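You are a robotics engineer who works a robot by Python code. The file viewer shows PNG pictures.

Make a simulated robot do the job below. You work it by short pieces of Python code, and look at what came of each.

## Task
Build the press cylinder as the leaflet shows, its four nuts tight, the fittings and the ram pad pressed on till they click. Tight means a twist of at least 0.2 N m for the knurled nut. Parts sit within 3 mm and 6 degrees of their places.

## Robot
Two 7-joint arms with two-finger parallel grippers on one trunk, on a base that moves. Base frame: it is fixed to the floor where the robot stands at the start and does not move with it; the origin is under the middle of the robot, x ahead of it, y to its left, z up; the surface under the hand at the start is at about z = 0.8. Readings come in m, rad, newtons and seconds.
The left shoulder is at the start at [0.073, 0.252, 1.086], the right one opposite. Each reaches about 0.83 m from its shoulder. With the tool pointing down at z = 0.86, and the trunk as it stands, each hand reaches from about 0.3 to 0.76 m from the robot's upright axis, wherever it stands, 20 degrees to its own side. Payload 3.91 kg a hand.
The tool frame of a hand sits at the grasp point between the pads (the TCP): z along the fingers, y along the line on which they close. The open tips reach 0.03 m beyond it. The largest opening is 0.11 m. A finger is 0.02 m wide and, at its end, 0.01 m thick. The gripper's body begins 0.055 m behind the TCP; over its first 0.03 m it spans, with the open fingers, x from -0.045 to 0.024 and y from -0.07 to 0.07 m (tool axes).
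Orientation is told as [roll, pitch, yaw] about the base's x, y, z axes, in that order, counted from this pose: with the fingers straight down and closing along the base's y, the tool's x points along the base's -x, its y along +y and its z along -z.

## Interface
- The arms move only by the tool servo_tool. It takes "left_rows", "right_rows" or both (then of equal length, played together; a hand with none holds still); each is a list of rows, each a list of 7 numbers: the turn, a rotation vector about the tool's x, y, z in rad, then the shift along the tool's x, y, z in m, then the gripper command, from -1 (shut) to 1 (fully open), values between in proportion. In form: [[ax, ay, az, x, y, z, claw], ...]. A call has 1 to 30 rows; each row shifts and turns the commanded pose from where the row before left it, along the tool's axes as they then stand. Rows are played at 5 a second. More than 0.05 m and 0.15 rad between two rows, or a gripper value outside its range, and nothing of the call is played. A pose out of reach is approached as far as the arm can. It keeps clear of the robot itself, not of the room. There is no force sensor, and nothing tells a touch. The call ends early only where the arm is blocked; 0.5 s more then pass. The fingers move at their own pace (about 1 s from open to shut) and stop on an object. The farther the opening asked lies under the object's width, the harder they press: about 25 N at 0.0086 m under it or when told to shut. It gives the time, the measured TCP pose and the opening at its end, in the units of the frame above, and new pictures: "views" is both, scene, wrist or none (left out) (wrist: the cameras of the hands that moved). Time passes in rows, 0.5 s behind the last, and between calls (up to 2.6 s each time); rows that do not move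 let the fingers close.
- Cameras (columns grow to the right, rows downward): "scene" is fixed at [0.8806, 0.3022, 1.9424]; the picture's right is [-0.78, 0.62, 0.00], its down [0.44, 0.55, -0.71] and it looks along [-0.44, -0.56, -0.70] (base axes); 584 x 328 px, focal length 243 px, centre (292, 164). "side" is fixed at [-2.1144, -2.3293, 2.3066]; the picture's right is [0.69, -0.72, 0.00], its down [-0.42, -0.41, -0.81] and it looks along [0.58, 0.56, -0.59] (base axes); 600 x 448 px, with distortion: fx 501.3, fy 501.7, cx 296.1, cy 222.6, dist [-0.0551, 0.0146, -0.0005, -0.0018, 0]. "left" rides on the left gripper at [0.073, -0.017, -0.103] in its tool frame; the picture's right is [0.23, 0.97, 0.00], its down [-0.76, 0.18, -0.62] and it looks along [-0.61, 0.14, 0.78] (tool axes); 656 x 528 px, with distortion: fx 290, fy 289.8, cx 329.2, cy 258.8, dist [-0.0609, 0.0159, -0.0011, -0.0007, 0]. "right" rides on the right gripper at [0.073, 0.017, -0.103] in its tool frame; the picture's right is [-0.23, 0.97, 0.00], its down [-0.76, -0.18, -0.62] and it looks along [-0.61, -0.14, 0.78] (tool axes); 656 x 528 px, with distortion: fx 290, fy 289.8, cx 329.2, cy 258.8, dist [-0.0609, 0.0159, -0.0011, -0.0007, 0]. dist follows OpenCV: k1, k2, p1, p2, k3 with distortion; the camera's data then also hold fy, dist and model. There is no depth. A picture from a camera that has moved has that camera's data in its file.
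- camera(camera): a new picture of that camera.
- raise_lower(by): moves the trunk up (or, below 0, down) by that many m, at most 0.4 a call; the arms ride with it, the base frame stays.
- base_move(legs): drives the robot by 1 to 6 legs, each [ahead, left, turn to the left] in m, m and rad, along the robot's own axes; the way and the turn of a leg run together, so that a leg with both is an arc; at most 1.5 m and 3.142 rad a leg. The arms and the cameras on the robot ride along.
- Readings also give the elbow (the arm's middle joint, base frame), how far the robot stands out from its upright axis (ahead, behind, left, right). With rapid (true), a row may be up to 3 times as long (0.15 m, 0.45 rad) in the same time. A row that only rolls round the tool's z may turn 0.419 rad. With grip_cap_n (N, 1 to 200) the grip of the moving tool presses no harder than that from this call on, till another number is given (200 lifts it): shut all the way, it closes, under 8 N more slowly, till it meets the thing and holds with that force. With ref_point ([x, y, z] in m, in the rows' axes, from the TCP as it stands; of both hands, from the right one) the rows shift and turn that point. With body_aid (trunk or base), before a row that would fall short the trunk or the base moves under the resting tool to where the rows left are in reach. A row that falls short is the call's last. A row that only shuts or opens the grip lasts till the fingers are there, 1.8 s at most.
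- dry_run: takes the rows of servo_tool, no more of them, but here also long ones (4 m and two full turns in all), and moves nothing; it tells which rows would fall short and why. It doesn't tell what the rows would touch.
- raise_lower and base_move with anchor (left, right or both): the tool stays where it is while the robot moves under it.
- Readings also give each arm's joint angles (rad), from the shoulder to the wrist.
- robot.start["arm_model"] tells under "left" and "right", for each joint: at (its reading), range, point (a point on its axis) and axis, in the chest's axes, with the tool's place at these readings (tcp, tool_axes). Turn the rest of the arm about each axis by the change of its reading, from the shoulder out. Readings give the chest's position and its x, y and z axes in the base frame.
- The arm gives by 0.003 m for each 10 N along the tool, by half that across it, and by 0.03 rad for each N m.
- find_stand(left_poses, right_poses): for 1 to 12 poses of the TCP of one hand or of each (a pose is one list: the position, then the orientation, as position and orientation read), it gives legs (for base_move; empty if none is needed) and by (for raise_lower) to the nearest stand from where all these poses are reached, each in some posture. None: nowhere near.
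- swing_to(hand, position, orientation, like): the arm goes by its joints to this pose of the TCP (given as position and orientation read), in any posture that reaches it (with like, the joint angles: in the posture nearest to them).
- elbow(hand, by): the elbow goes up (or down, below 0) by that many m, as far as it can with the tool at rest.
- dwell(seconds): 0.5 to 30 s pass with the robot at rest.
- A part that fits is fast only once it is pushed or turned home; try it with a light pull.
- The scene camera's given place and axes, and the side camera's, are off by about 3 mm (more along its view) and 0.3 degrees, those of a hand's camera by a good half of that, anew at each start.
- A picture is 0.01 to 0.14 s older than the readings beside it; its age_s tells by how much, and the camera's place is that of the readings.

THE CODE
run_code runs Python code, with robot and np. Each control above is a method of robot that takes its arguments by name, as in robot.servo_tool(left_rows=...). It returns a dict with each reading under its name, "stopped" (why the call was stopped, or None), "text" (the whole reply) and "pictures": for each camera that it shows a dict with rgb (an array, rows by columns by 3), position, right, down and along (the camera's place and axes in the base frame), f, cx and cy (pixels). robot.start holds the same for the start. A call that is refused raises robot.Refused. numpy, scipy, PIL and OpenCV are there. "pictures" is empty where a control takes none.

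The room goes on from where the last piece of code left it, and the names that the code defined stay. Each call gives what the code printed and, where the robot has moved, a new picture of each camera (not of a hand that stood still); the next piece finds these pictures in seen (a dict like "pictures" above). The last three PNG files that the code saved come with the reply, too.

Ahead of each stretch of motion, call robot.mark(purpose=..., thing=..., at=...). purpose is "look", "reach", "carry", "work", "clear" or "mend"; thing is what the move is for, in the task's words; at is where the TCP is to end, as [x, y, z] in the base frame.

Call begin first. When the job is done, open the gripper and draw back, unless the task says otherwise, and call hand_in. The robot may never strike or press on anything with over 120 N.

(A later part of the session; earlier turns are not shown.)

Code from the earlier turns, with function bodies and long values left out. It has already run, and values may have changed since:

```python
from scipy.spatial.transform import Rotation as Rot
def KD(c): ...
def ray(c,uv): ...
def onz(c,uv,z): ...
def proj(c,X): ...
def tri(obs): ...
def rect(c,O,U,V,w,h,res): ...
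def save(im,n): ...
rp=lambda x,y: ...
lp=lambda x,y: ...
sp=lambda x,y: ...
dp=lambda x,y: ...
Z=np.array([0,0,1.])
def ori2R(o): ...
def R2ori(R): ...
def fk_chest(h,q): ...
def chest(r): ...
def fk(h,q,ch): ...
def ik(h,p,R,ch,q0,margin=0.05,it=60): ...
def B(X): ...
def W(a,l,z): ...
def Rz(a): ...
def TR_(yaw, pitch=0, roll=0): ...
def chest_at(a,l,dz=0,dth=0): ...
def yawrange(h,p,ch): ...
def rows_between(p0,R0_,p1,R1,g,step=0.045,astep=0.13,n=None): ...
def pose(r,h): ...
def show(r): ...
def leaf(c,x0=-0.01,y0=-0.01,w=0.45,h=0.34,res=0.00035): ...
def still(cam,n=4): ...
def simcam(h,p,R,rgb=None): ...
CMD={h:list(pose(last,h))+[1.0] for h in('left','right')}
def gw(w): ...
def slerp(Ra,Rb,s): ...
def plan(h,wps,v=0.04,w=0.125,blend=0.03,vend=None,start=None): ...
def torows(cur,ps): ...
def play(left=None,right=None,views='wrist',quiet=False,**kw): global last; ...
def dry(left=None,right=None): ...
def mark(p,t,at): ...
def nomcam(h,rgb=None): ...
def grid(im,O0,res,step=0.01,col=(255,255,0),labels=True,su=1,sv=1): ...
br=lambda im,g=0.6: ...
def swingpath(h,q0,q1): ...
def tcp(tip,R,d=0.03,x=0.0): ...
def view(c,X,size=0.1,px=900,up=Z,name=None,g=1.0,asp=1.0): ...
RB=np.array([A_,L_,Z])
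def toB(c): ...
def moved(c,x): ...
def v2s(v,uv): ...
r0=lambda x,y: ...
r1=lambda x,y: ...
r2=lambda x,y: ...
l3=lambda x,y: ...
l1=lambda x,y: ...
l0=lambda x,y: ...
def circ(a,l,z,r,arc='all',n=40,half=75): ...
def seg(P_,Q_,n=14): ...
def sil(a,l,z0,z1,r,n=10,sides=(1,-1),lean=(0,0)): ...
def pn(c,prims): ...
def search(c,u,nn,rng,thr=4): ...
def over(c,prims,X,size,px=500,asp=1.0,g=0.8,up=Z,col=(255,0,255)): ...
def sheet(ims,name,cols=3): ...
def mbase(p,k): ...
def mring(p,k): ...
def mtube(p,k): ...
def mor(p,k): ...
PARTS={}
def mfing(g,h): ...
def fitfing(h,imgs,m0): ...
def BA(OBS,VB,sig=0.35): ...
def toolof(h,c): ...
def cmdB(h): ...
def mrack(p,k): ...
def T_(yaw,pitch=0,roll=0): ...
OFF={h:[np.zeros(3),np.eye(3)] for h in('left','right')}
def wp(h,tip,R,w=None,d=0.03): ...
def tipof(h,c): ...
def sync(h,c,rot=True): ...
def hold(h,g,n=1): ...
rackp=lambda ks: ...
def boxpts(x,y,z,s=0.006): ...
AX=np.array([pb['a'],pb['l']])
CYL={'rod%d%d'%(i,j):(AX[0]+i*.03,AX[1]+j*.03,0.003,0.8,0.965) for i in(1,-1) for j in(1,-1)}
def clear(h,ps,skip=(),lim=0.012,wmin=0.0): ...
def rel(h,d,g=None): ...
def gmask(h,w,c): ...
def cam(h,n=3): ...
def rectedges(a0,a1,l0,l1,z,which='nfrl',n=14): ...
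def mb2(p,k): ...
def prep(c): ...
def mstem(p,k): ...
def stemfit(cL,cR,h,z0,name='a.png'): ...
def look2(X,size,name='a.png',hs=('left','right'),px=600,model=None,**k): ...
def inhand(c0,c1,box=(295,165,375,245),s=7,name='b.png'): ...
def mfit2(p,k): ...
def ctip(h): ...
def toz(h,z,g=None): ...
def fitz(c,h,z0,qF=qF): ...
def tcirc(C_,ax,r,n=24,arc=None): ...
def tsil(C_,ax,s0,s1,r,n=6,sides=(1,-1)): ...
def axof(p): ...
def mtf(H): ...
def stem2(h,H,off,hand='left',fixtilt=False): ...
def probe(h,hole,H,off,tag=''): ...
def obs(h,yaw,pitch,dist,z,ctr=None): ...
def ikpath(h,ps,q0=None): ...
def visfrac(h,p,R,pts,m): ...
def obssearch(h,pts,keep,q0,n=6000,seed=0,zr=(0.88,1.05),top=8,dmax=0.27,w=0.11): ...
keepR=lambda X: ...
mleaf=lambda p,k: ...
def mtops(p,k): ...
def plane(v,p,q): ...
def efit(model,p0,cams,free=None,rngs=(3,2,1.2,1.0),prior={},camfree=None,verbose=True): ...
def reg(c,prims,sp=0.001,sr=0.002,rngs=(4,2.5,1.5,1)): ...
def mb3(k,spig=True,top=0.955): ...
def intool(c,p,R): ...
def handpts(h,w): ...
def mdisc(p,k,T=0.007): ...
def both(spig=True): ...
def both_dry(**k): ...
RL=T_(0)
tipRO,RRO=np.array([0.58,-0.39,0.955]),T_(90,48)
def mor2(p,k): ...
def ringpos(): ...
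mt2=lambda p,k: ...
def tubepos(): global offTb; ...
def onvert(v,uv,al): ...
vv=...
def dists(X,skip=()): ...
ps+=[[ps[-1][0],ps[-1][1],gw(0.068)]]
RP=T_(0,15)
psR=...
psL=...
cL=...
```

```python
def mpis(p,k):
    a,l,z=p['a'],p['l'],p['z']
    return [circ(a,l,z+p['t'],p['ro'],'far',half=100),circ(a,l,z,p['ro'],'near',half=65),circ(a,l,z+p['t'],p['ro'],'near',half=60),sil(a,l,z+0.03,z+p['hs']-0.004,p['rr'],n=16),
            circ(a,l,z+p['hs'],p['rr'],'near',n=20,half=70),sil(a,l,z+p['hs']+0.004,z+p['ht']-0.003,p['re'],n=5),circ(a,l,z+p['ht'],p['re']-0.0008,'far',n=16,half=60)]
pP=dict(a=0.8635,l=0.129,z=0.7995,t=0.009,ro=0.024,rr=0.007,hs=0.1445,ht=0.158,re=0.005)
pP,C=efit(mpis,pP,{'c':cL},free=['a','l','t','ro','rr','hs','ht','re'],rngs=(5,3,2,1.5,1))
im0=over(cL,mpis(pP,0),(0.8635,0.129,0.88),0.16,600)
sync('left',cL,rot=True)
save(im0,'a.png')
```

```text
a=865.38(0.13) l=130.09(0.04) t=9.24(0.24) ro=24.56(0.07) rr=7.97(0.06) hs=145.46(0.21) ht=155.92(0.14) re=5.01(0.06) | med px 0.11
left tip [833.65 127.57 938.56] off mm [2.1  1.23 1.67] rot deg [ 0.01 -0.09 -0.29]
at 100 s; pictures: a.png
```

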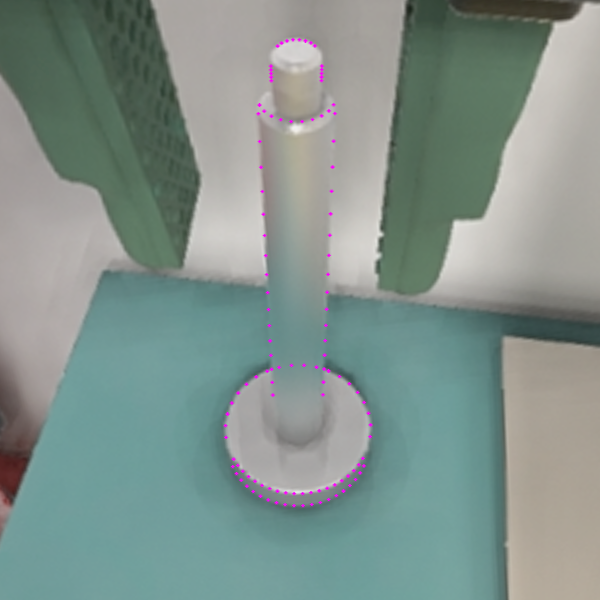

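```python
ps=plan('left',[wp('left',(pP['a'],pP['l'],0.918),RP,0.032)],v=0.015,vend=0.004);clear('left',ps,skip=('piston',))
ps+=[[ps[-1][0],ps[-1][1],-1.0]]
r=play(left=ps);c=cam('left');t=tipof('left',c)[0]
p,_=efit(mpis,pP,{'c':c},free=['a','l'],rngs=(5,3,2,1));offP=np.array([p[k] for k in 'alz'])-t;print(t,offP)
im0=over(c,mpis(p,0),(0.8635,0.129,0.88),0.16,500)
del CYL['piston']
RP2=T_(-22,15);offP2=Rz(np.radians(-22))@offP;ta=AX-offP2[:2]
ps=plan('left',[rel('left',(-0.004,0.001,0.03)),wp('left',(0.775,0.135,1.01),RP),wp('left',(0.665,0.04,1.06),T_(-10,15)),wp('left',(0.635,-0.17,1.095),RP2),wp('left',(*ta,1.097),RP2),wp('left',(*ta,0.9415-offP[2]),RP2)],v=0.035,vend=0.004,blend=0.03)
def heldclear(h,ps,X,skip=()):
    best={};prev=CMD[h]
    for q in ps:
        for s in(0.33,0.67,1.0):
            p=RB@(prev[0]+(q[0]-prev[0])*s)-OFF[h][0];R=OFF[h][1].T@RB@slerp(prev[1],q[1],s)
            for n,d in dists(p+X@R.T,skip+('table',)).items(): best[n]=min(best.get(n,9),d)
        prev=q
    print('held near:',{k:round(float(v)*1e3,1) for k,v in best.items() if v<0.015 and k!='table'})
def cylpts(a,l,z0,z1,r):
    t=np.linspace(0,2*np.pi,36);return np.vstack([np.c_[a+r*np.cos(t),l+r*np.sin(t),z+0*t] for z in np.linspace(z0,z1,max(2,int((z1-z0)/0.01)))])
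pl,Rl=toolof('left',c);X=(np.vstack([cylpts(p['a'],p['l'],0.7995,0.809,0.0245),cylpts(p['a'],p['l'],0.81,0.956,0.008)])-pl)@Rl
heldclear('left',ps,X)
if 0.013<r['left_grip_width']<0.017 and both_dry(left=ps,wmin={'left':0.015}): print('ready')
save(im0,'a.png')
```

```text
near: {'body-leaflet': 11.8}
left B [0.858  0.1299 0.9461] err mm [-1.8 -1.4 -2.5] deg [-0.01 -0.27  0.04] w 0.0156 q [ 2.11  0.71 -1.43  1.21 -1.74  1.47 -2.64] t 101.6
a=866.76(0.04) l=130.05(0.03) | med px 0.10
[0.867  0.1299 0.9182] [-0.0002  0.0001 -0.1187]
held near: {'rod11': 11.0, 'rod-11': 13.6, 'rod-1-1': 15.0, 'tubeIn': 11.3}
near: {}
dry 23 every row is in reach
ready
at 102 s; pictures: scene, left, side, a.png
```

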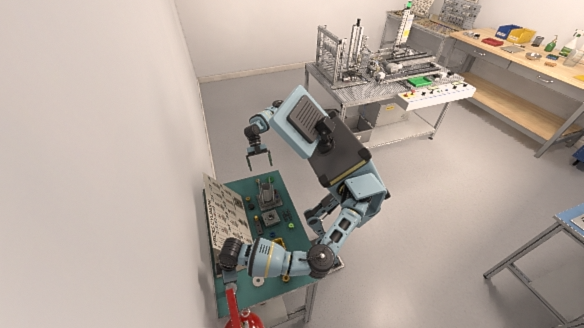

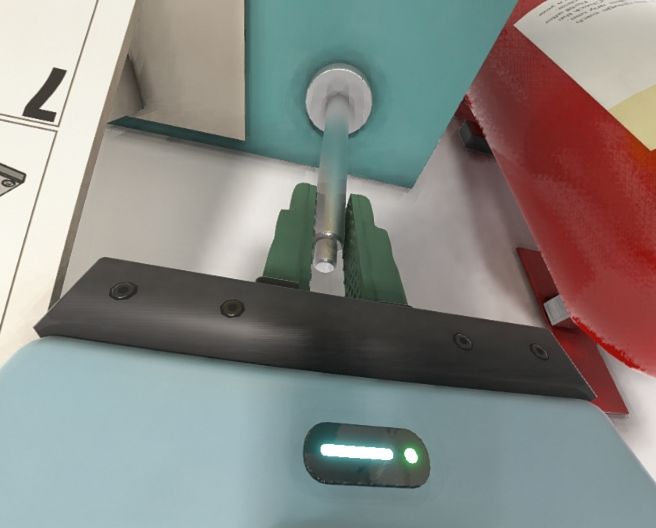

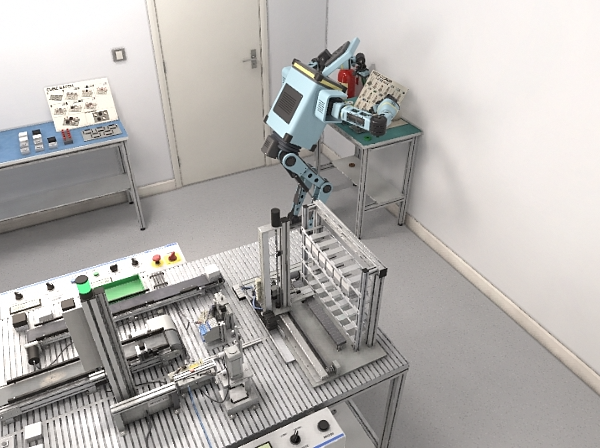

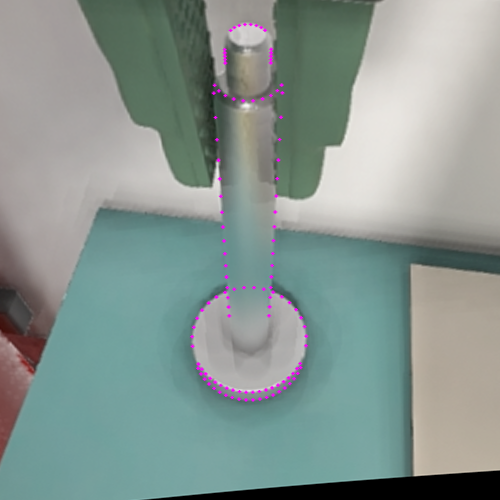

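```python
mark('carry','the piston rod',ps[-1][0]);r=play(left=ps)
def mb5(k,top=True):
    out=mb3(k,False)
    if top: out+=[circ(AX[0],AX[1],0.9295,0.028,'near',n=30,half=70),circ(AX[0],AX[1],0.835,0.028,'near',n=20,half=50)]
    return out
def both(top=True,rngs=(4,2.5,1.5,1)): return {k[0].upper():reg(cam(k),mb5(k[0].upper(),top),rngs=rngs) for k in('right','left')}
def mpis2(p,k):
    ax=axof(p);C_=np.array([p['a'],p['l'],p['z']])
    return [tcirc(C_+ax*0.009,ax,0.0245,12,(100,150)),tcirc(C_+ax*0.009,ax,0.0245,12,(210,260)),tcirc(C_,ax,0.0245,20,(-70,70)),tcirc(C_+ax*0.009,ax,0.0245,16,(-60,60)),tsil(C_,ax,0.02,0.10,0.008,14)]+([tsil(C_,ax,0.001,0.008,0.0245,4)] if k=='R' else [])
cs=both();t,Rl=tipof('left',cs['L']);g=t+offP2
p,_=efit(mpis2,dict(a=g[0],l=g[1],z=g[2],ta=0,tl=0),cs,rngs=(4,3,2,1));pP2=p
ptb,_=efit(lambda p,k:[circ(p['a'],p['l'],0.9295,0.028,'near',n=40,half=95),circ(p['a'],p['l'],0.9295,0.025,'near',n=40,half=80)],dict(a=AX[0],l=AX[1]),cs,rngs=(1.5,1))
offP2=np.array([p[k] for k in 'alz'])-t
print('foot-axis',(np.array([p['a'],p['l']])-AX)*1e3,'tilt',np.degrees([p['ta']*20,p['tl']*20]),'off',offP2*1e3,np.degrees(Rot.from_matrix(Rl@RP2.T).as_rotvec()))
sheet([over(cs[k],mpis2(p,k)+[circ(ptb['a'],ptb['l'],0.9295,0.025)],(AX[0],AX[1],0.945),0.1,650) for k in cs],'a.png',2)
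```

```text
left B [ 0.5838 -0.2736  1.0904] err mm [ 0.6 -0.1 -0.5] deg [0.03 0.06 0.4 ] w 0.0156 q [ 2.42  0.04 -1.31  1.72 -1.47  1.73 -1.81] t 107.3
reg [ 0.5 -0.9 -0.2] [ 0.3  0.6 -0. ] n 214 px 0.31
reg [0.2 2.  0.1] [-0.1 -1.9 -2. ] n 177 px 0.19
a=588.21(0.06) l=-275.38(0.05) z=944.57(0.06) ta=0.44(0.13) tl=-0.18(0.06) | med px 0.17
a=587.79(0.06) l=-277.14(0.08) | med px 0.19
foot-axis [0.1422 2.105 ] tilt [ 0.5003 -0.2082] off [  -1.2771    0.5889 -117.4198] [-0.0895  0.0057 -0.016 ]
at 107 s; pictures: scene, left, side, a.png
```

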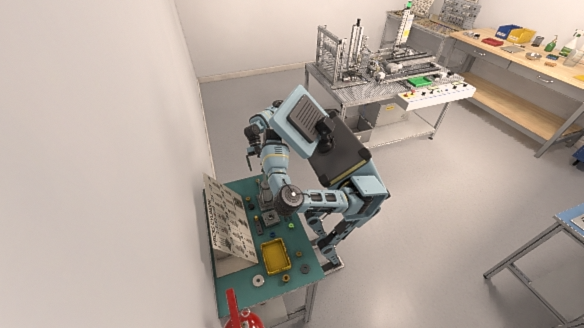

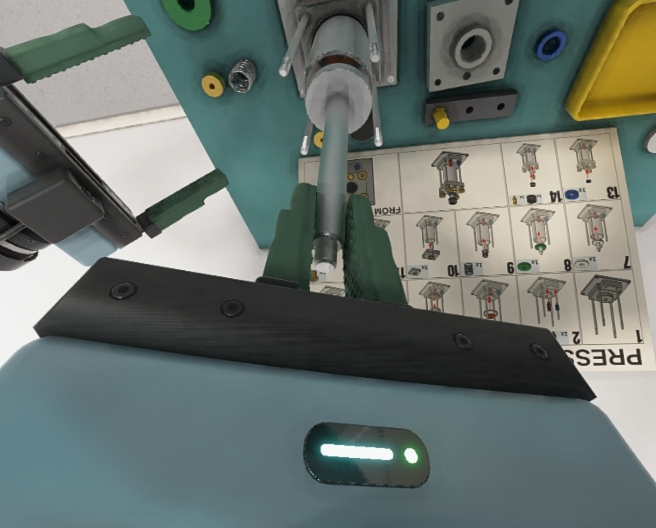

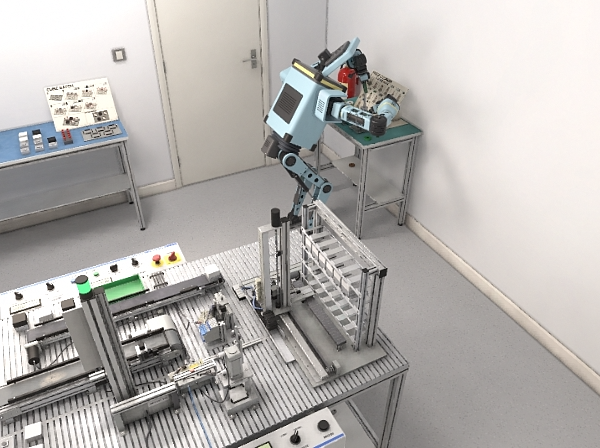

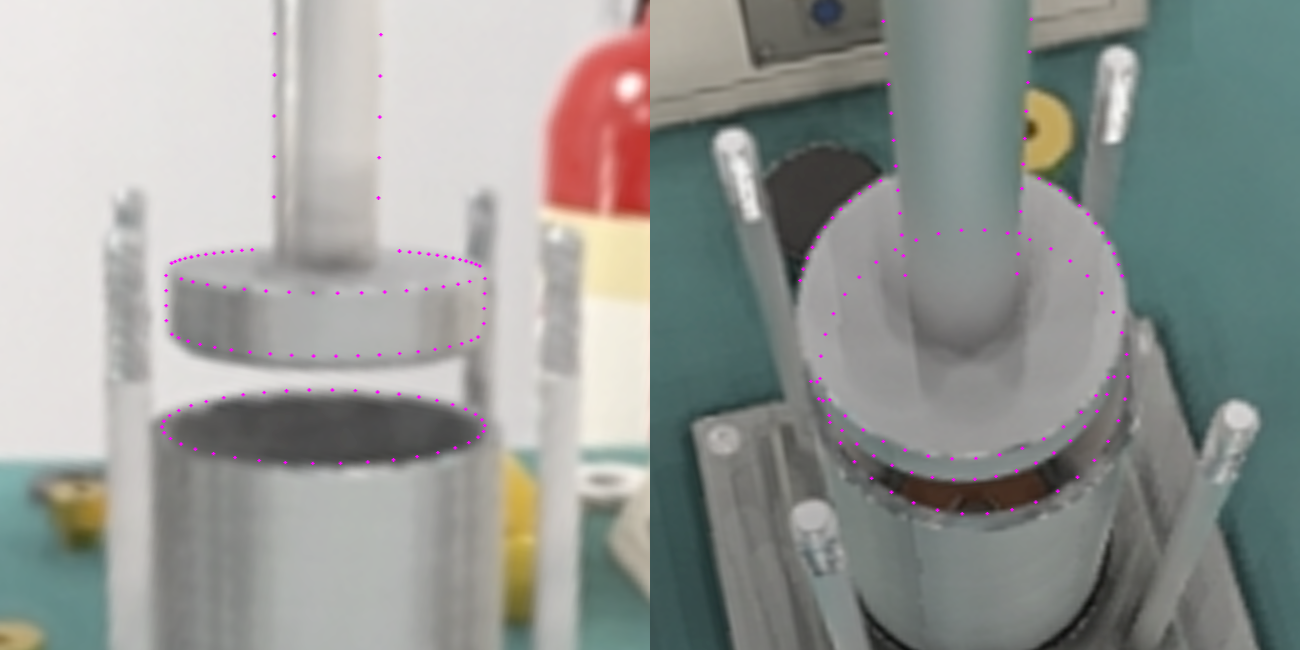

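```python
TB=np.array([ptb['a'],ptb['l']]);sync('left',cs['L'],rot=False)
def pispos(fit=True):
    cs=both();t=tipof('left',cs['L'])[0];g=t+offP2;p=dict(pP2,a=g[0],l=g[1],z=g[2])
    if fit: p,_=efit(mpis2,p,cs,free=['a','l','z'],rngs=(2,1.5,1),verbose=False)
    d=np.array([p['a']-TB[0],p['l']-TB[1],p['z']]);print('foot',np.round(d*1e3,2),'via tip',np.round((g-[TB[0],TB[1],0])*1e3,2),'give %.1f'%((t[2]-ctip('left')[2])*1e3))
    sheet([over(cs[k],mpis2(p,k),(AX[0],AX[1],0.94),0.1,550) for k in cs],'a.png',2);return d,cs
r=play(left=plan('left',[rel('left',(-0.0004,-0.0017,-0.004)),rel('left',(-0.0004,-0.0017,-0.010))],v=0.005,vend=0.002,blend=0.002))
d,cs=pispos()
if np.hypot(*d[:2])<0.0015:
    r=play(left=plan('left',[rel('left',(-0.7*d[0],-0.7*d[1],-0.002)),rel('left',(-0.7*d[0],-0.7*d[1],0.9245-d[2]))],v=0.004,vend=0.002,blend=0.001))
    d,cs=pispos(False)
```

```text
left tip [ 589.49 -275.97 1061.99] off mm [ 0.85 -0.48 -0.08] rot deg [ 0.1  -0.1  -0.28]
left B [ 0.5826 -0.277   1.0822] err mm [-0.2 -1.7  1.3] deg [0.03 0.06 0.4 ] w 0.0156 q [ 2.4   0.04 -1.32  1.73 -1.49  1.72 -1.79] t 108.2
reg [ 0.7 -0.8 -0.5] [1.1 1.3 0.6] n 218 px 0.30
reg [-1.2  1.2  0.9] [-0.7 -1.1 -0.1] n 175 px 0.17
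foot [ -0.55   0.55 935.27] via tip [ -0.61   0.52 935.2 ] give 0.6
left B [ 0.5828 -0.2759  1.0687] err mm [-0.3 -0.3 -1.4] deg [-0.07  0.1   0.37] w 0.0156 q [ 2.39  0.04 -1.34  1.74 -1.5   1.7  -1.79] t 109.4
reg [ 0.7 -1.  -0.1] [0.3 1.3 0.6] n 213 px 0.26
reg [-1.2  1.2  1.1] [-0.5 -2.8 -0.2] n 175 px 0.18
foot [  0.18   0.23 923.68] via tip [  0.18   0.23 923.68] give -0.1
at 109 s; pictures: scene, left, side, a.png
```

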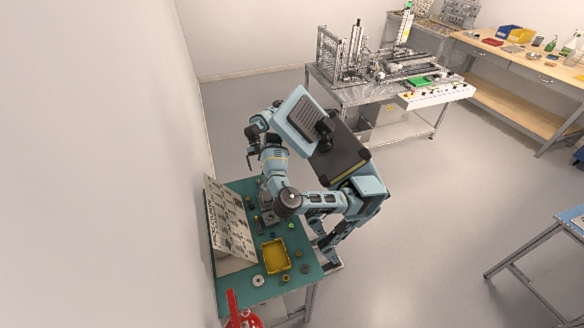

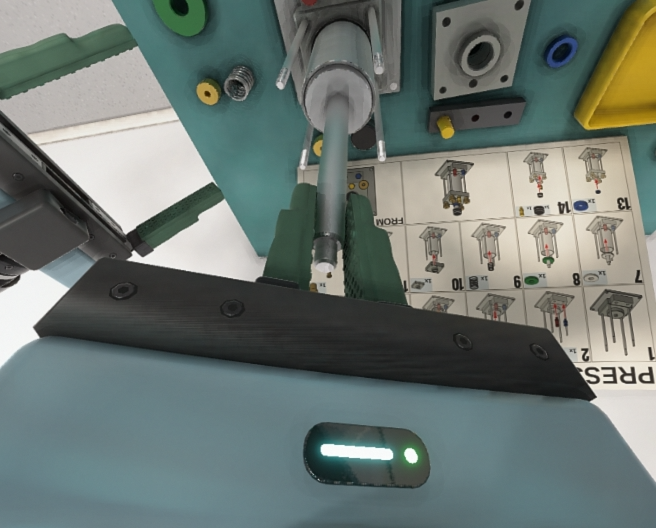

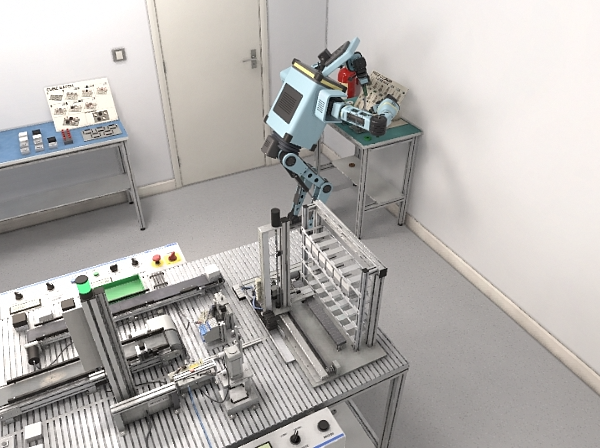

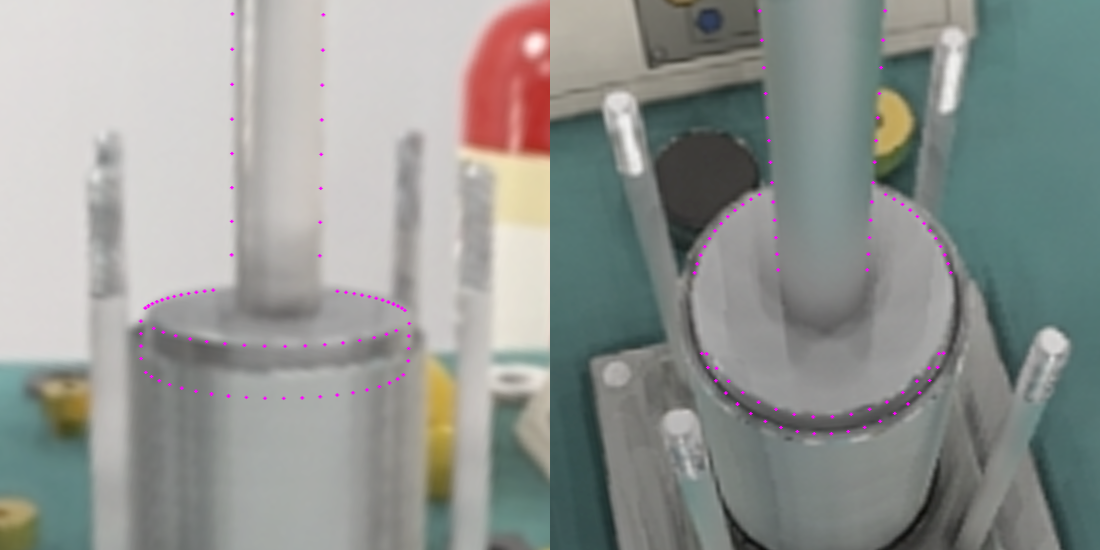

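```python
r=play(left=plan('left',[rel('left',(0,-0.0002,-0.0728))],v=0.012,vend=0.002))
cs=both();t=tipof('left',cs['L'])[0];print('tip',t,'foot',t+offP2,'give',(t[2]-ctip('left')[2])*1e3)
sheet([over(cs[k],[],(AX[0],AX[1],0.96),0.13,550) for k in cs],'a.png',2)
```

```text
left B [ 0.583  -0.2766  0.9979] err mm [-0.2 -0.8  0.6] deg [0.03 0.06 0.4 ] w 0.0156 q [ 2.28  0.05 -1.44  1.83 -1.63  1.62 -1.73] t 111.5
reg [ 0.7 -1.1 -0.1] [0.5 0.7 0.7] n 215 px 0.33
reg [-0.1  0.4  1.1] [-1.1 -0.1 -1.4] n 168 px 0.16
tip [ 0.5894 -0.2787  0.9697] foot [ 0.5881 -0.2781  0.8522] give 1.2231794576575972
at 112 s; pictures: scene, left, side, a.png
```

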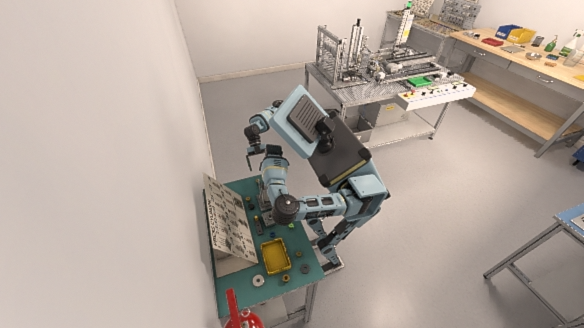

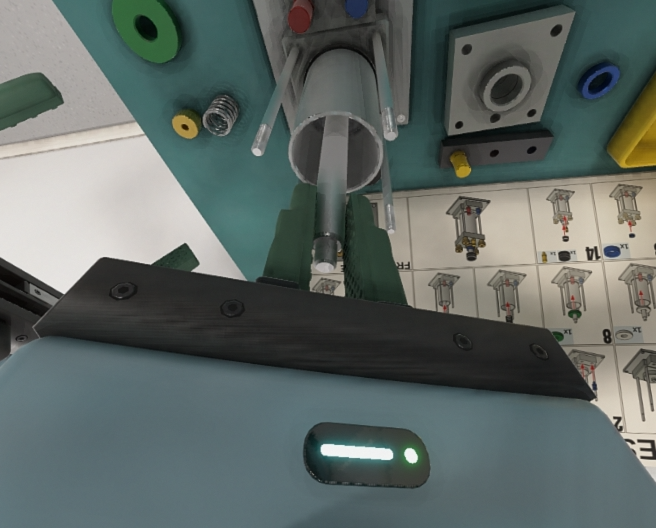

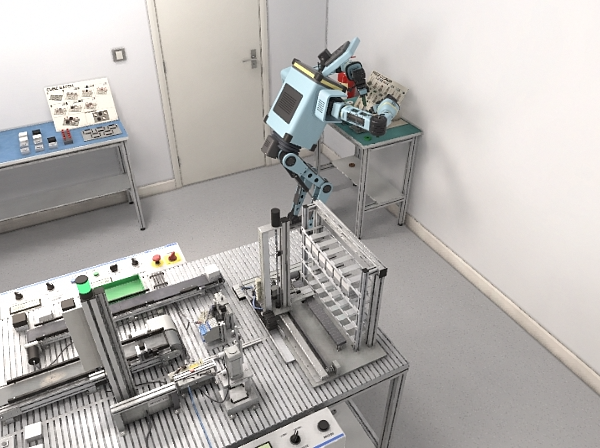

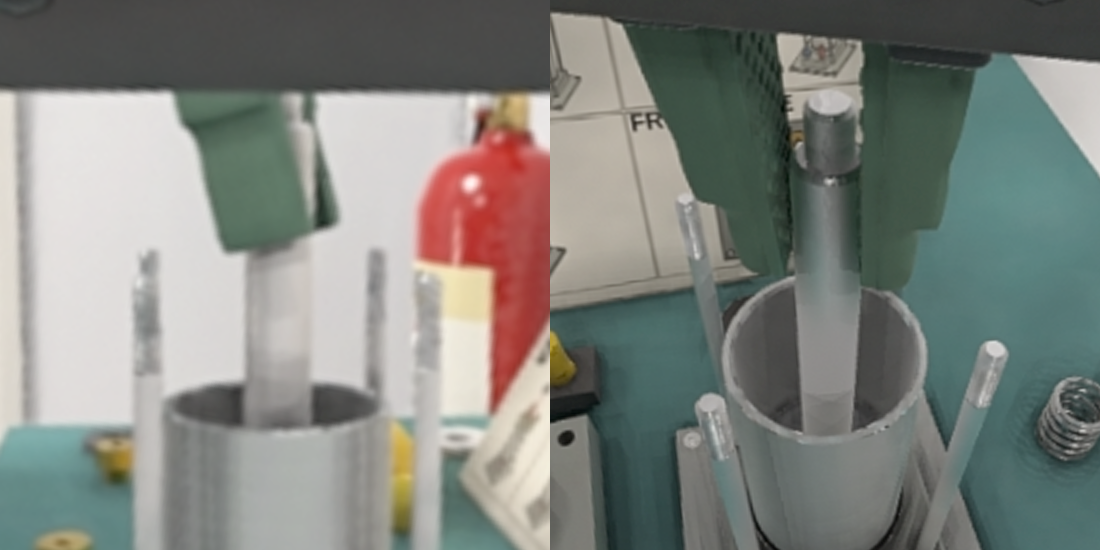

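```python
sync('left',cs['L'],rot=False);CYL['pisIn']=(AX[0],AX[1],0.008,0.8,1.008)
mark('clear','the piston rod',CMD['left'][0]+Z*0.05)
play(left=hold('left',gw(0.03)),views='none',quiet=True)
wa=PARTS['washer']
ps=plan('left',[rel('left',(0,0,0.052)),wp('left',(0.585,-0.18,1.02),T_(-12,10),0.045),wp('left',(wa['a']+0.01,wa['l']-0.03,0.89),RL,0.058),wp('left',(wa['a'],wa['l'],0.835),RL,0.058)],v=0.045,vend=0.008,blend=0.014)
if both_dry(left=ps):
    mark('reach','the grey washer',ps[-1][0]);r=play(left=ps)
    cL=cam('left');cR=reg(cam('right'),mb5('R'))
    def mdisc(p,k):
        a,l,z=p['a'],p['l'],p['z']
        return [circ(a,l,z,p['ro'],'far',half=80),circ(a,l,z,p['ro'],'near',half=60),circ(a,l,z,p['ri'],n=24),circ(a,l,z-p['t'],p['ro'],'near',half=50)]
    p,_=efit(mdisc,dict(wa,z=0.8075,t=0.008),{'c':cL},free=['a','l','ro','ri','t'],rngs=(6,4,2,1),prior=dict(t=0.001));pW=p
    sheet([over(cL,mdisc(p,0),(p['a'],p['l'],0.805),0.08,550),over(cR,[],(AX[0],AX[1],0.96),0.13,550)],'a.png',2)
```

```text
left tip [ 589.41 -278.68  969.66] off mm [ 0.92 -0.05 -1.31] rot deg [ 0.05 -0.03 -0.31]
near: {'fing-pisIn': 3.6}
dry 15 every row is in reach
left B [0.5287 0.1559 0.8607] err mm [-1.1  0.8 -3. ] deg [-0.36 -0.02 -0.24] w 0.0579 q [ 1.85  1.45 -1.44  2.38 -1.68  1.5  -2.21] t 115.5
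reg [ 0.8 -0.9 -0.2] [0.2 2.  0.4] n 211 px 0.34
a=529.68(0.04) l=155.58(0.05) ro=20.62(0.04) ri=8.21(0.04) t=6.61(0.35) | med px 0.13
at 115 s; pictures: scene, left, side, a.png
```

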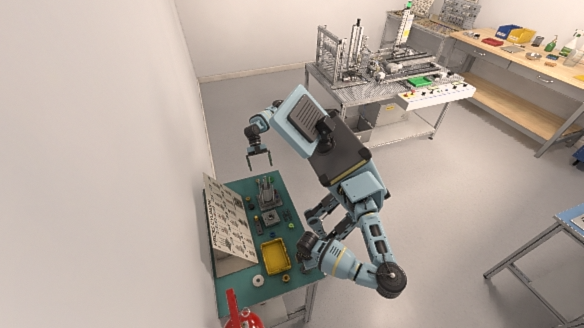

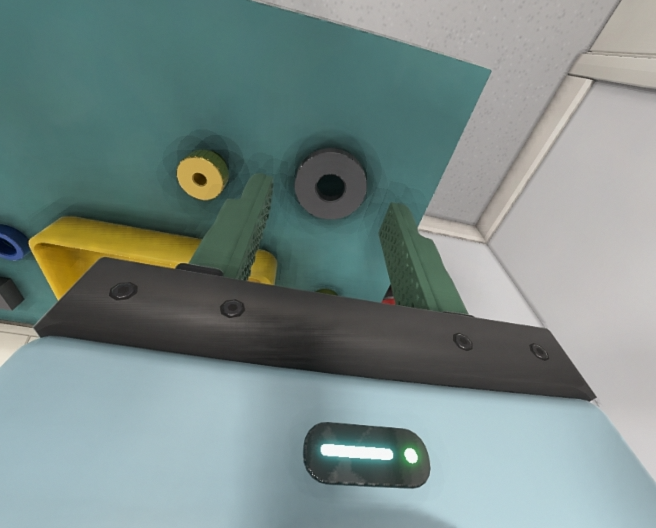

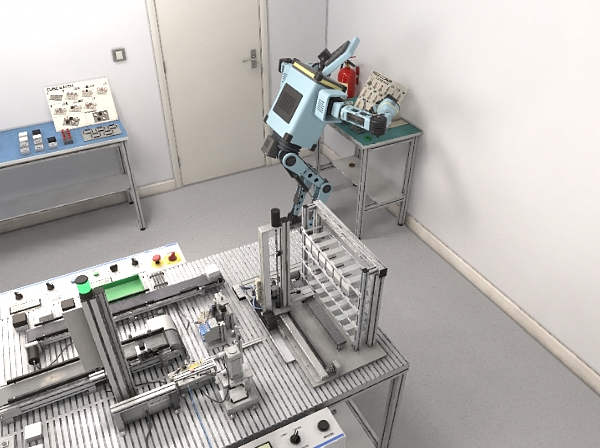

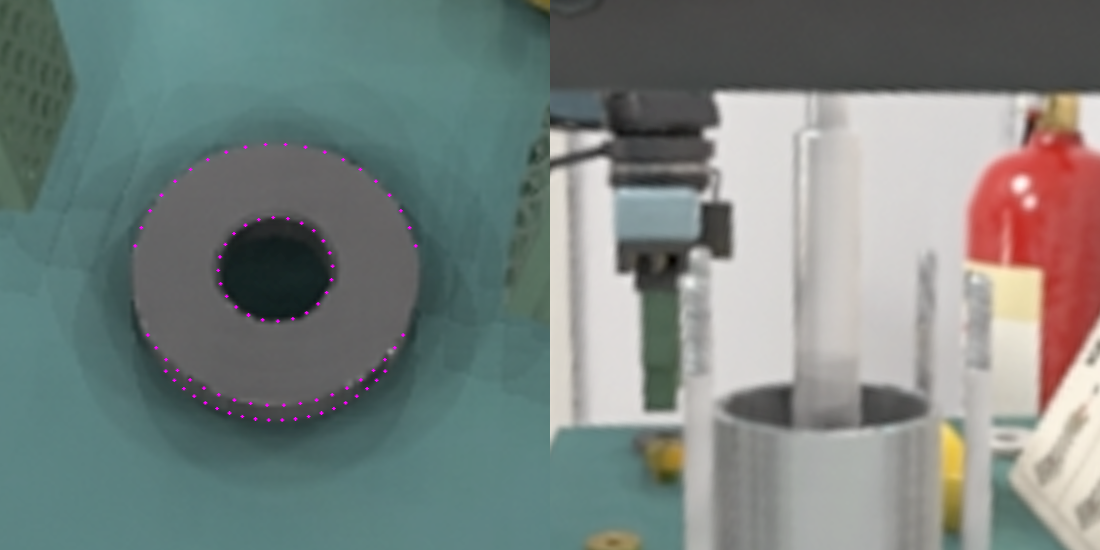

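```python
def grab(h,c,p,R,z,wopen,fit=None,top=None):
    sync(h,c,rot=True)
    ps=plan(h,[wp(h,(p['a'],p['l'],z+0.014),R),wp(h,(p['a'],p['l'],z),R,wopen)],v=0.015,vend=0.003,blend=0.008)
    clear(h,ps,skip=top or ());ps+=[[ps[-1][0],ps[-1][1],-1.0]]
    r=play(**{h:ps});c=cam(h);t=tipof(h,c)[0]
    q,_=efit(fit,p,{h[0].upper():c},free=['a','l'],rngs=(4,3,2,1));off=np.array([q[k] for k in 'alz'])-t;print('tip',np.round(t*1e3,1),'off',np.round(off*1e3,2))
    return r,c,q,off
r,c,q,offW=grab('left',cL,pW,RL,0.8025,0.054,mdisc)
im0=over(c,mdisc(q,0),(q['a'],q['l'],0.805),0.08,500)
def mrod(p,k):
    a,l=p['a'],p['l'];return [sil(a,l,0.94,0.992,0.008,n=16)]
def overrod(h,pd,off,name='a.png',extra=[]):
    cs=both();K=h[0].upper();t=tipof(h,cs[K])[0];g=t+off
    q,_=efit(mdisc,dict(pd,a=g[0],l=g[1],z=g[2]),{K:cs[K]},free=['a','l','z'],rngs=(2,1.5,1),prior=dict(z=0.0003),verbose=False)
    pr_,_=efit(mrod,dict(a=AX[0],l=AX[1]),cs,rngs=(3,2,1),verbose=False)
    d=np.array([q['a']-pr_['a'],q['l']-pr_['l'],q['z']-pd['t']]);print('rod-axis',np.round((np.array([pr_['a'],pr_['l']])-AX)*1e3,2),'disc-rod, bottom z',np.round(d*1e3,2),'via tip',np.round((g[:2]-[pr_['a'],pr_['l']])*1e3,2),'give %.1f'%((t[2]-ctip(h)[2])*1e3))
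    sheet(extra+[over(cs[k],mdisc(q,k)+mrod(pr_,k),(AX[0],AX[1],0.99),0.1,500) for k in cs],name,3);return d,cs
if 0.038<r['left_grip_width']<0.043:
    ta=AX-offW[:2]
    ps=plan('left',[rel('left',(0,0,0.05)),wp('left',(0.575,-0.13,1.03),RL),wp('left',(*ta,1.035),RL),wp('left',(*ta,1.016),RL)],v=0.045,vend=0.004,blend=0.015)
    if both_dry(left=ps,wmin={'left':0.041}):
        mark('carry','the grey washer',ps[-1][0]);r=play(left=ps);pW['t']=0.008
        d,cs=overrod('left',pW,offW,extra=[im0])
```

```text
left tip [529.08 154.92 831.43] off mm [ 0.81 -0.04  2.26] rot deg [0.36 0.16 0.09]
near: {'fing-table': 2.7}
left B [0.5296 0.1547 0.8342] err mm [-0.9 -0.8 -0.6] deg [-0.24  0.01 -0.11] w 0.0407 q [ 1.78  1.43 -1.48  2.36 -1.76  1.45 -2.19] t 117.6
a=529.47(0.04) l=154.89(0.04) | med px 0.12
tip [529.8 155.2 803.9] off [-0.37 -0.34  3.65]
near: {'fing-table': 9.1}
dry 17 every row is in reach
left B [ 0.5908 -0.2787  1.0479] err mm [ 1.5 -1.5 -0.4] deg [-0.24  0.01 -0.11] w 0.0407 q [ 2.4  -0.01 -1.43  1.54 -1.27  1.71 -1.54] t 121.3
reg [ 0.6 -0.8 -0.3] [0.4 0.3 0.5] n 215 px 0.33
reg [-1.7  1.   0.5] [-1.   0.4  0.3] n 235 px 0.17
rod-axis [ 0.08 -0.59] disc-rod, bottom z [   0.73   -0.24 1013.92] via tip [ 0.29 -0.39] give 2.7
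at 121 s; pictures: scene, left, side, a.png
```

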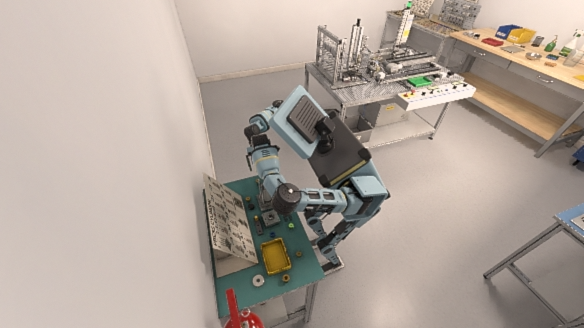

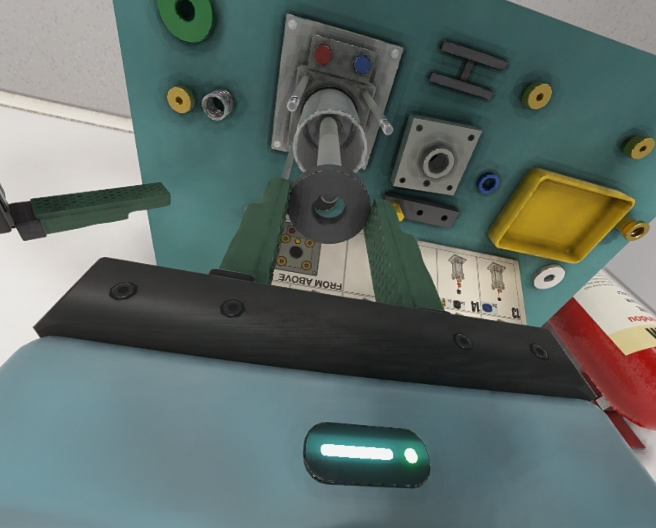

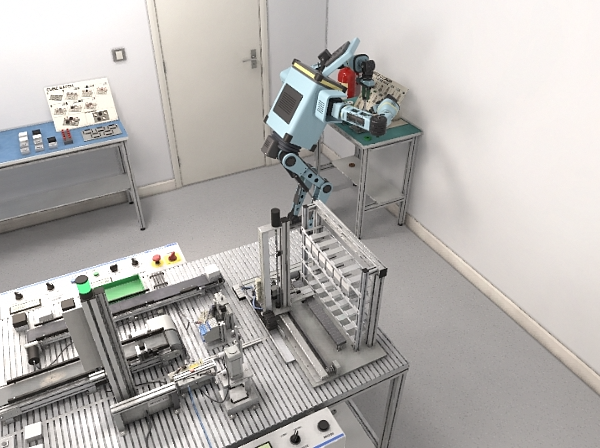

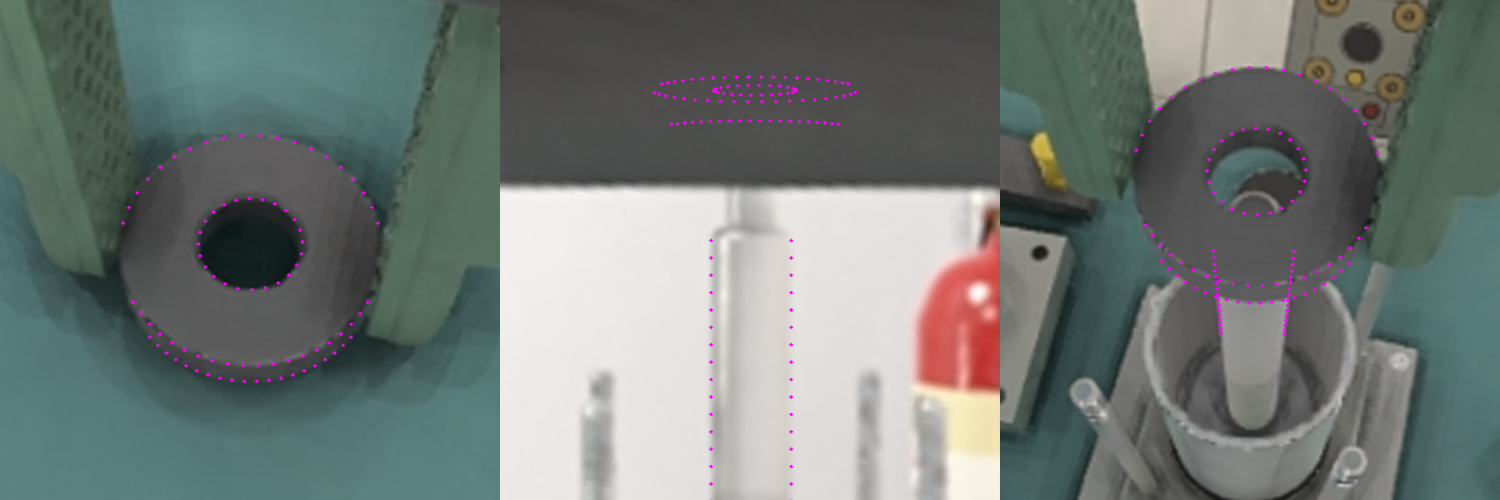

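```python
def thread(h,pd,off,d,cs,zs=(0.9995,0.9895)):
    for z in zs:
        sync(h,cs[h[0].upper()],rot=False)
        if np.hypot(*d[:2])>0.0028: print('too far off');return None,cs
        k=0.75
        play(**{h:plan(h,[rel(h,(-k*d[0],-k*d[1],-0.002)),rel(h,(-k*d[0],-k*d[1],z-d[2]))],v=0.006,vend=0.002,blend=0.001)})
        d,cs=overrod(h,pd,off)
    return d,cs
d,cs=thread('left',pW,offW,d,cs)
```

```text
left tip [ 588.81 -278.13 1018.69] off mm [ 0.44  0.93 -0.43] rot deg [0.19 0.06 0.13]
left B [ 0.5883 -0.2768  1.0341] err mm [-0.4  0.2  0.3] deg [-0.24  0.01 -0.11] w 0.0407 q [ 2.38 -0.01 -1.45  1.56 -1.29  1.69 -1.53] t 122.6
reg [ 0.4 -0.9 -0.2] [ 0.6  0.5 -0.4] n 209 px 0.32
reg [-0.8  1.4  1.2] [-1.9  0.4 -1.8] n 235 px 0.16
rod-axis [ 0.15 -0.63] disc-rod, bottom z [   0.25    1.26 1000.11] via tip [-0.23  1.11] give 0.6
left tip [ 588.36 -276.67 1004.83] off mm [ 0.34 -0.35 -0.99] rot deg [0.24 0.05 0.13]
left B [ 0.5903 -0.2775  1.0237] err mm [1.7 0.4 0.5] deg [-0.24  0.01 -0.11] w 0.0407 q [ 2.37 -0.   -1.46  1.58 -1.31  1.68 -1.52] t 123.7
reg [ 0.5 -1.1 -0.1] [ 0.4  0.9 -0.4] n 211 px 0.33
reg [-1.8  1.   1.6] [ 0.6 -1.5 -0.4] n 229 px 0.16
rod-axis [ 0.81 -0.04] disc-rod, bottom z [ -0.41   0.48 989.92] via tip [-0.81  0.33] give 0.3
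at 124 s; pictures: scene, left, side, a.png
```

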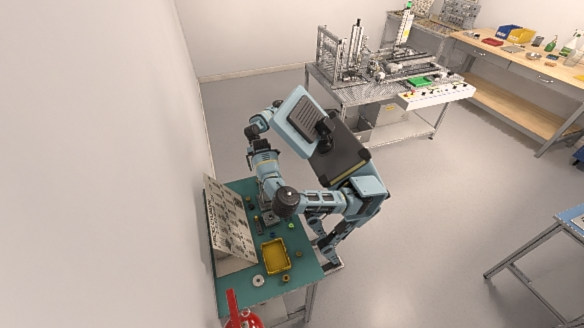

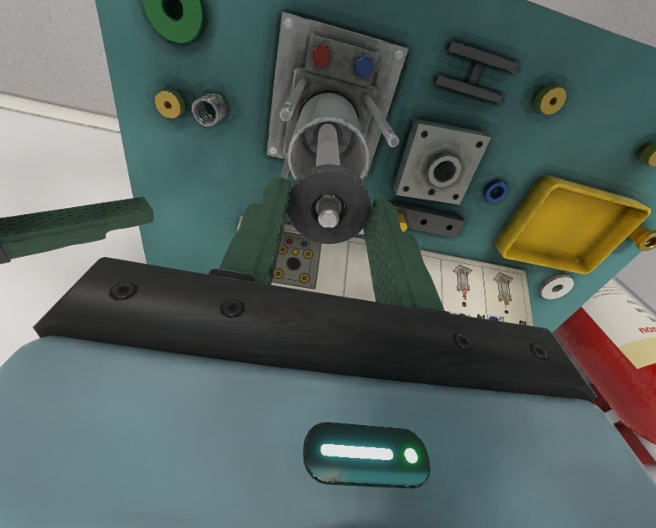

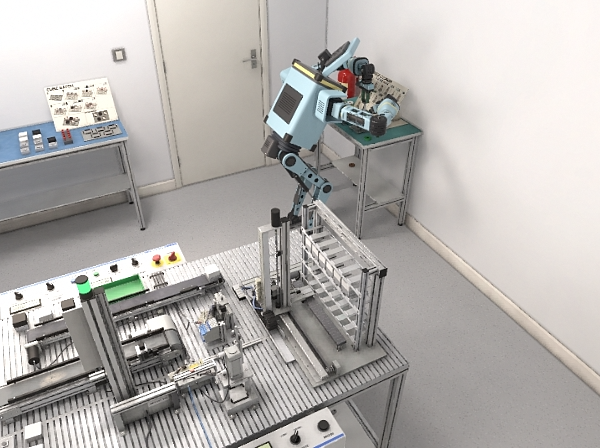

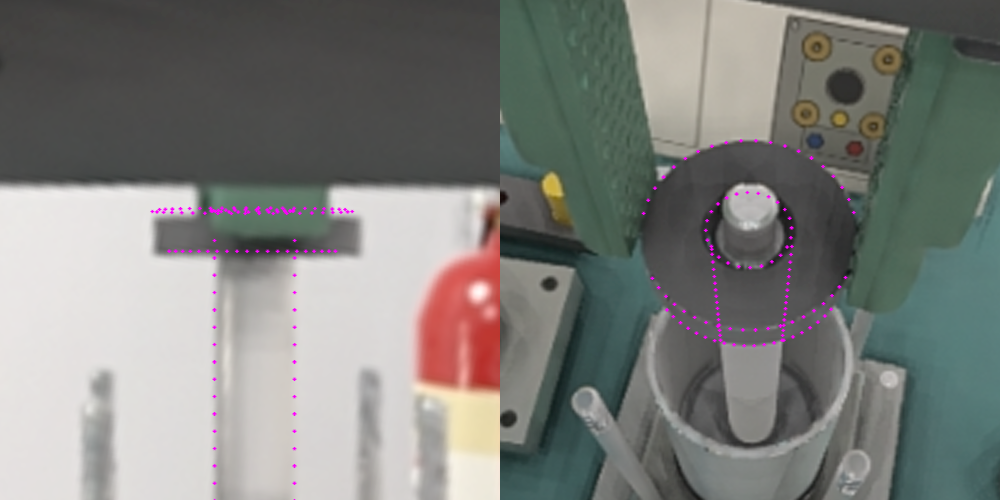

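```python
sync('left',cs['L'],rot=False)
ps=plan('left',[wp('left',(AX[0]-0.0005,AX[1],0.985),RL),wp('left',(AX[0]-0.0005,AX[1],0.932),RL)],v=0.018,vend=0.003,blend=0.004)
clear('left',ps,wmin=0.041,skip=())
r=play(left=ps);cs=both();t=tipof('left',cs['L'])[0];print(t,ctip('left'))
im0=over(cs['R'],[],(AX[0],AX[1],0.94),0.1,450)
if abs(t[2]-0.932)<0.002:
    mark('clear','the grey washer',CMD['left'][0]+Z*0.09)
    r=play(left=hold('left',gw(0.056),2));c=reg(cam('left'),mb5('L'))
    sheet([im0,over(c,[],(AX[0],AX[1],0.91),0.09,450,g=0.5)],'a.png',2)
```

```text
left tip [ 588.44 -276.86  994.52] off mm [ 0.07 -1.1  -1.29] rot deg [0.26 0.14 0.15]
near: {'fing-tubeIn': 1.8, 'fing-pisIn': 11.9, 'body-pisIn': 8.0}
left B [ 0.5876 -0.2813  0.9614] err mm [-0.  -2.7  0.7] deg [-0.24  0.01 -0.11] w 0.0407 q [ 2.27 -0.   -1.54  1.63 -1.4   1.59 -1.49] t 125.4
reg [ 0.3 -1.5  0.5] [-0.4  0.1 -0.6] n 209 px 0.30
reg [-0.2  0.6  0.6] [-0.9 -3.1  0.4] n 212 px 0.21
[ 0.5868 -0.2794  0.9315] [ 0.5875 -0.2773  0.932 ]
left B [ 0.5876 -0.2813  0.9613] err mm [-0.  -2.7  0.6] deg [-0.24  0.01 -0.11] w 0.0556 q [ 2.27 -0.   -1.54  1.63 -1.4   1.59 -1.49] t 126.2
reg [0.2 0.8 0.9] [-1.6 -1.1  0.2] n 218 px 0.19
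at 126 s; pictures: scene, left, side, a.png
```

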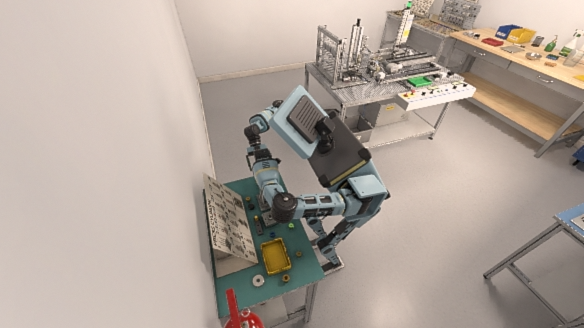

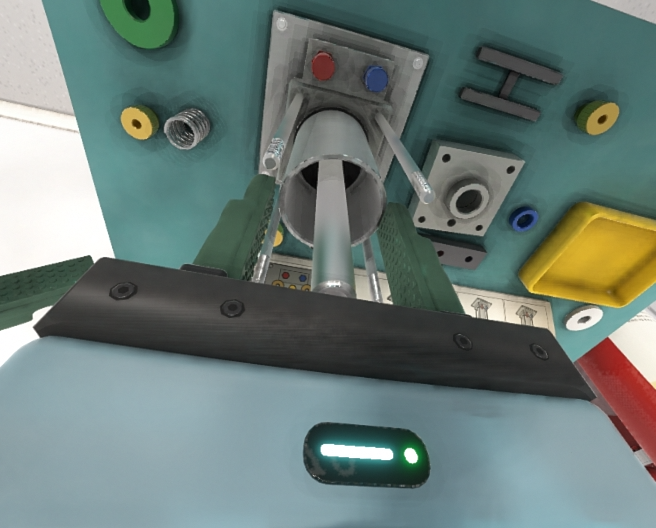

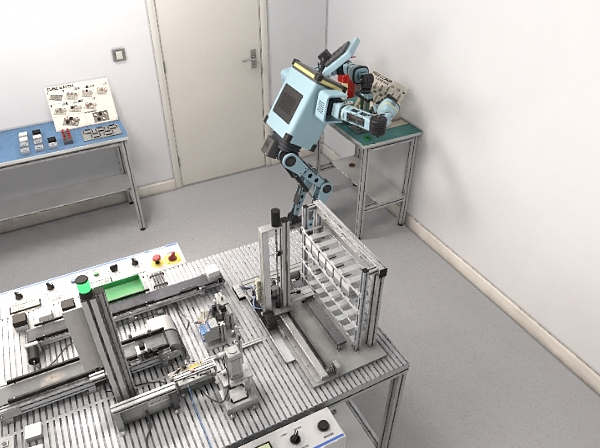

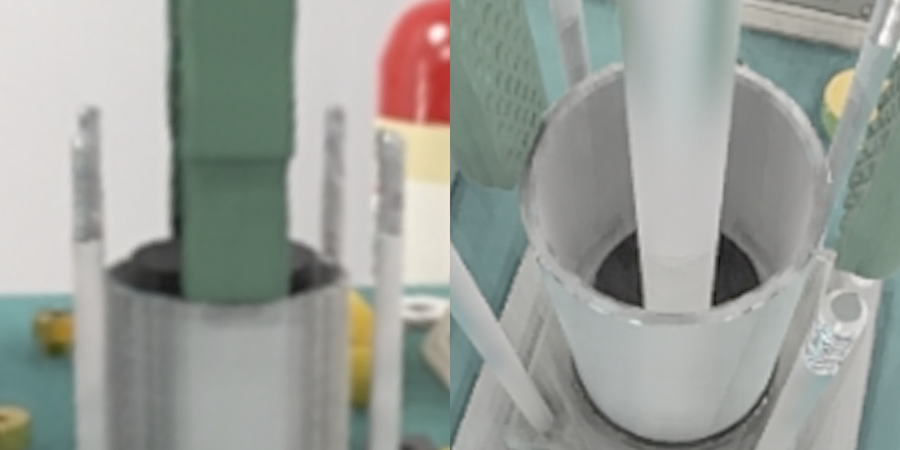

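```python
wh=PARTS['white'];sync('left',c,rot=False)
ps=plan('left',[rel('left',(0,0,0.09)),wp('left',(0.61,-0.16,1.025),RL,0.064),wp('left',(wh['a']-0.03,wh['l'],0.90),RL,0.064),wp('left',(wh['a'],wh['l'],0.865),RL,0.064),wp('left',(wh['a'],wh['l'],0.835),RL,0.064)],v=0.045,vend=0.008,blend=0.014)
print(ikpath('left',ps))
if both_dry(left=ps,skip=('tubeIn',)):
    mark('reach','the white disc',ps[-1][0]);r=play(left=ps)
    cL=cam('left')
    p,_=efit(mdisc,dict(wh,z=0.8075,t=0.008,ri=0.0083,ro=0.0243),{'c':cL},free=['a','l','ro','ri','t'],rngs=(6,4,2,1),prior=dict(t=0.001));pWh=p
    save(over(cL,mdisc(p,0),(p['a'],p['l'],0.805),0.09,550),'a.png')
```

```text
left tip [ 586.89 -279.33  931.73] off mm [ 0.75  0.74 -1.02] rot deg [0.23 0.12 0.12]
(array([ 2.03,  0.9 , -1.56,  1.57, -1.62,  1.53, -2.47]), np.float64(0.0002))
near: {}
dry 17 every row is in reach
left B [0.7421 0.1366 0.8608] err mm [-2.   2.1 -3.2] deg [ 0.1   0.07 -0.17] w 0.0639 q [ 2.05  0.91 -1.58  1.57 -1.61  1.52 -2.47] t 130.1
a=745.41(0.04) l=133.83(0.04) ro=24.15(0.03) ri=8.12(0.05) t=6.19(0.23) | med px 0.10
at 130 s; pictures: scene, left, side, a.png
```

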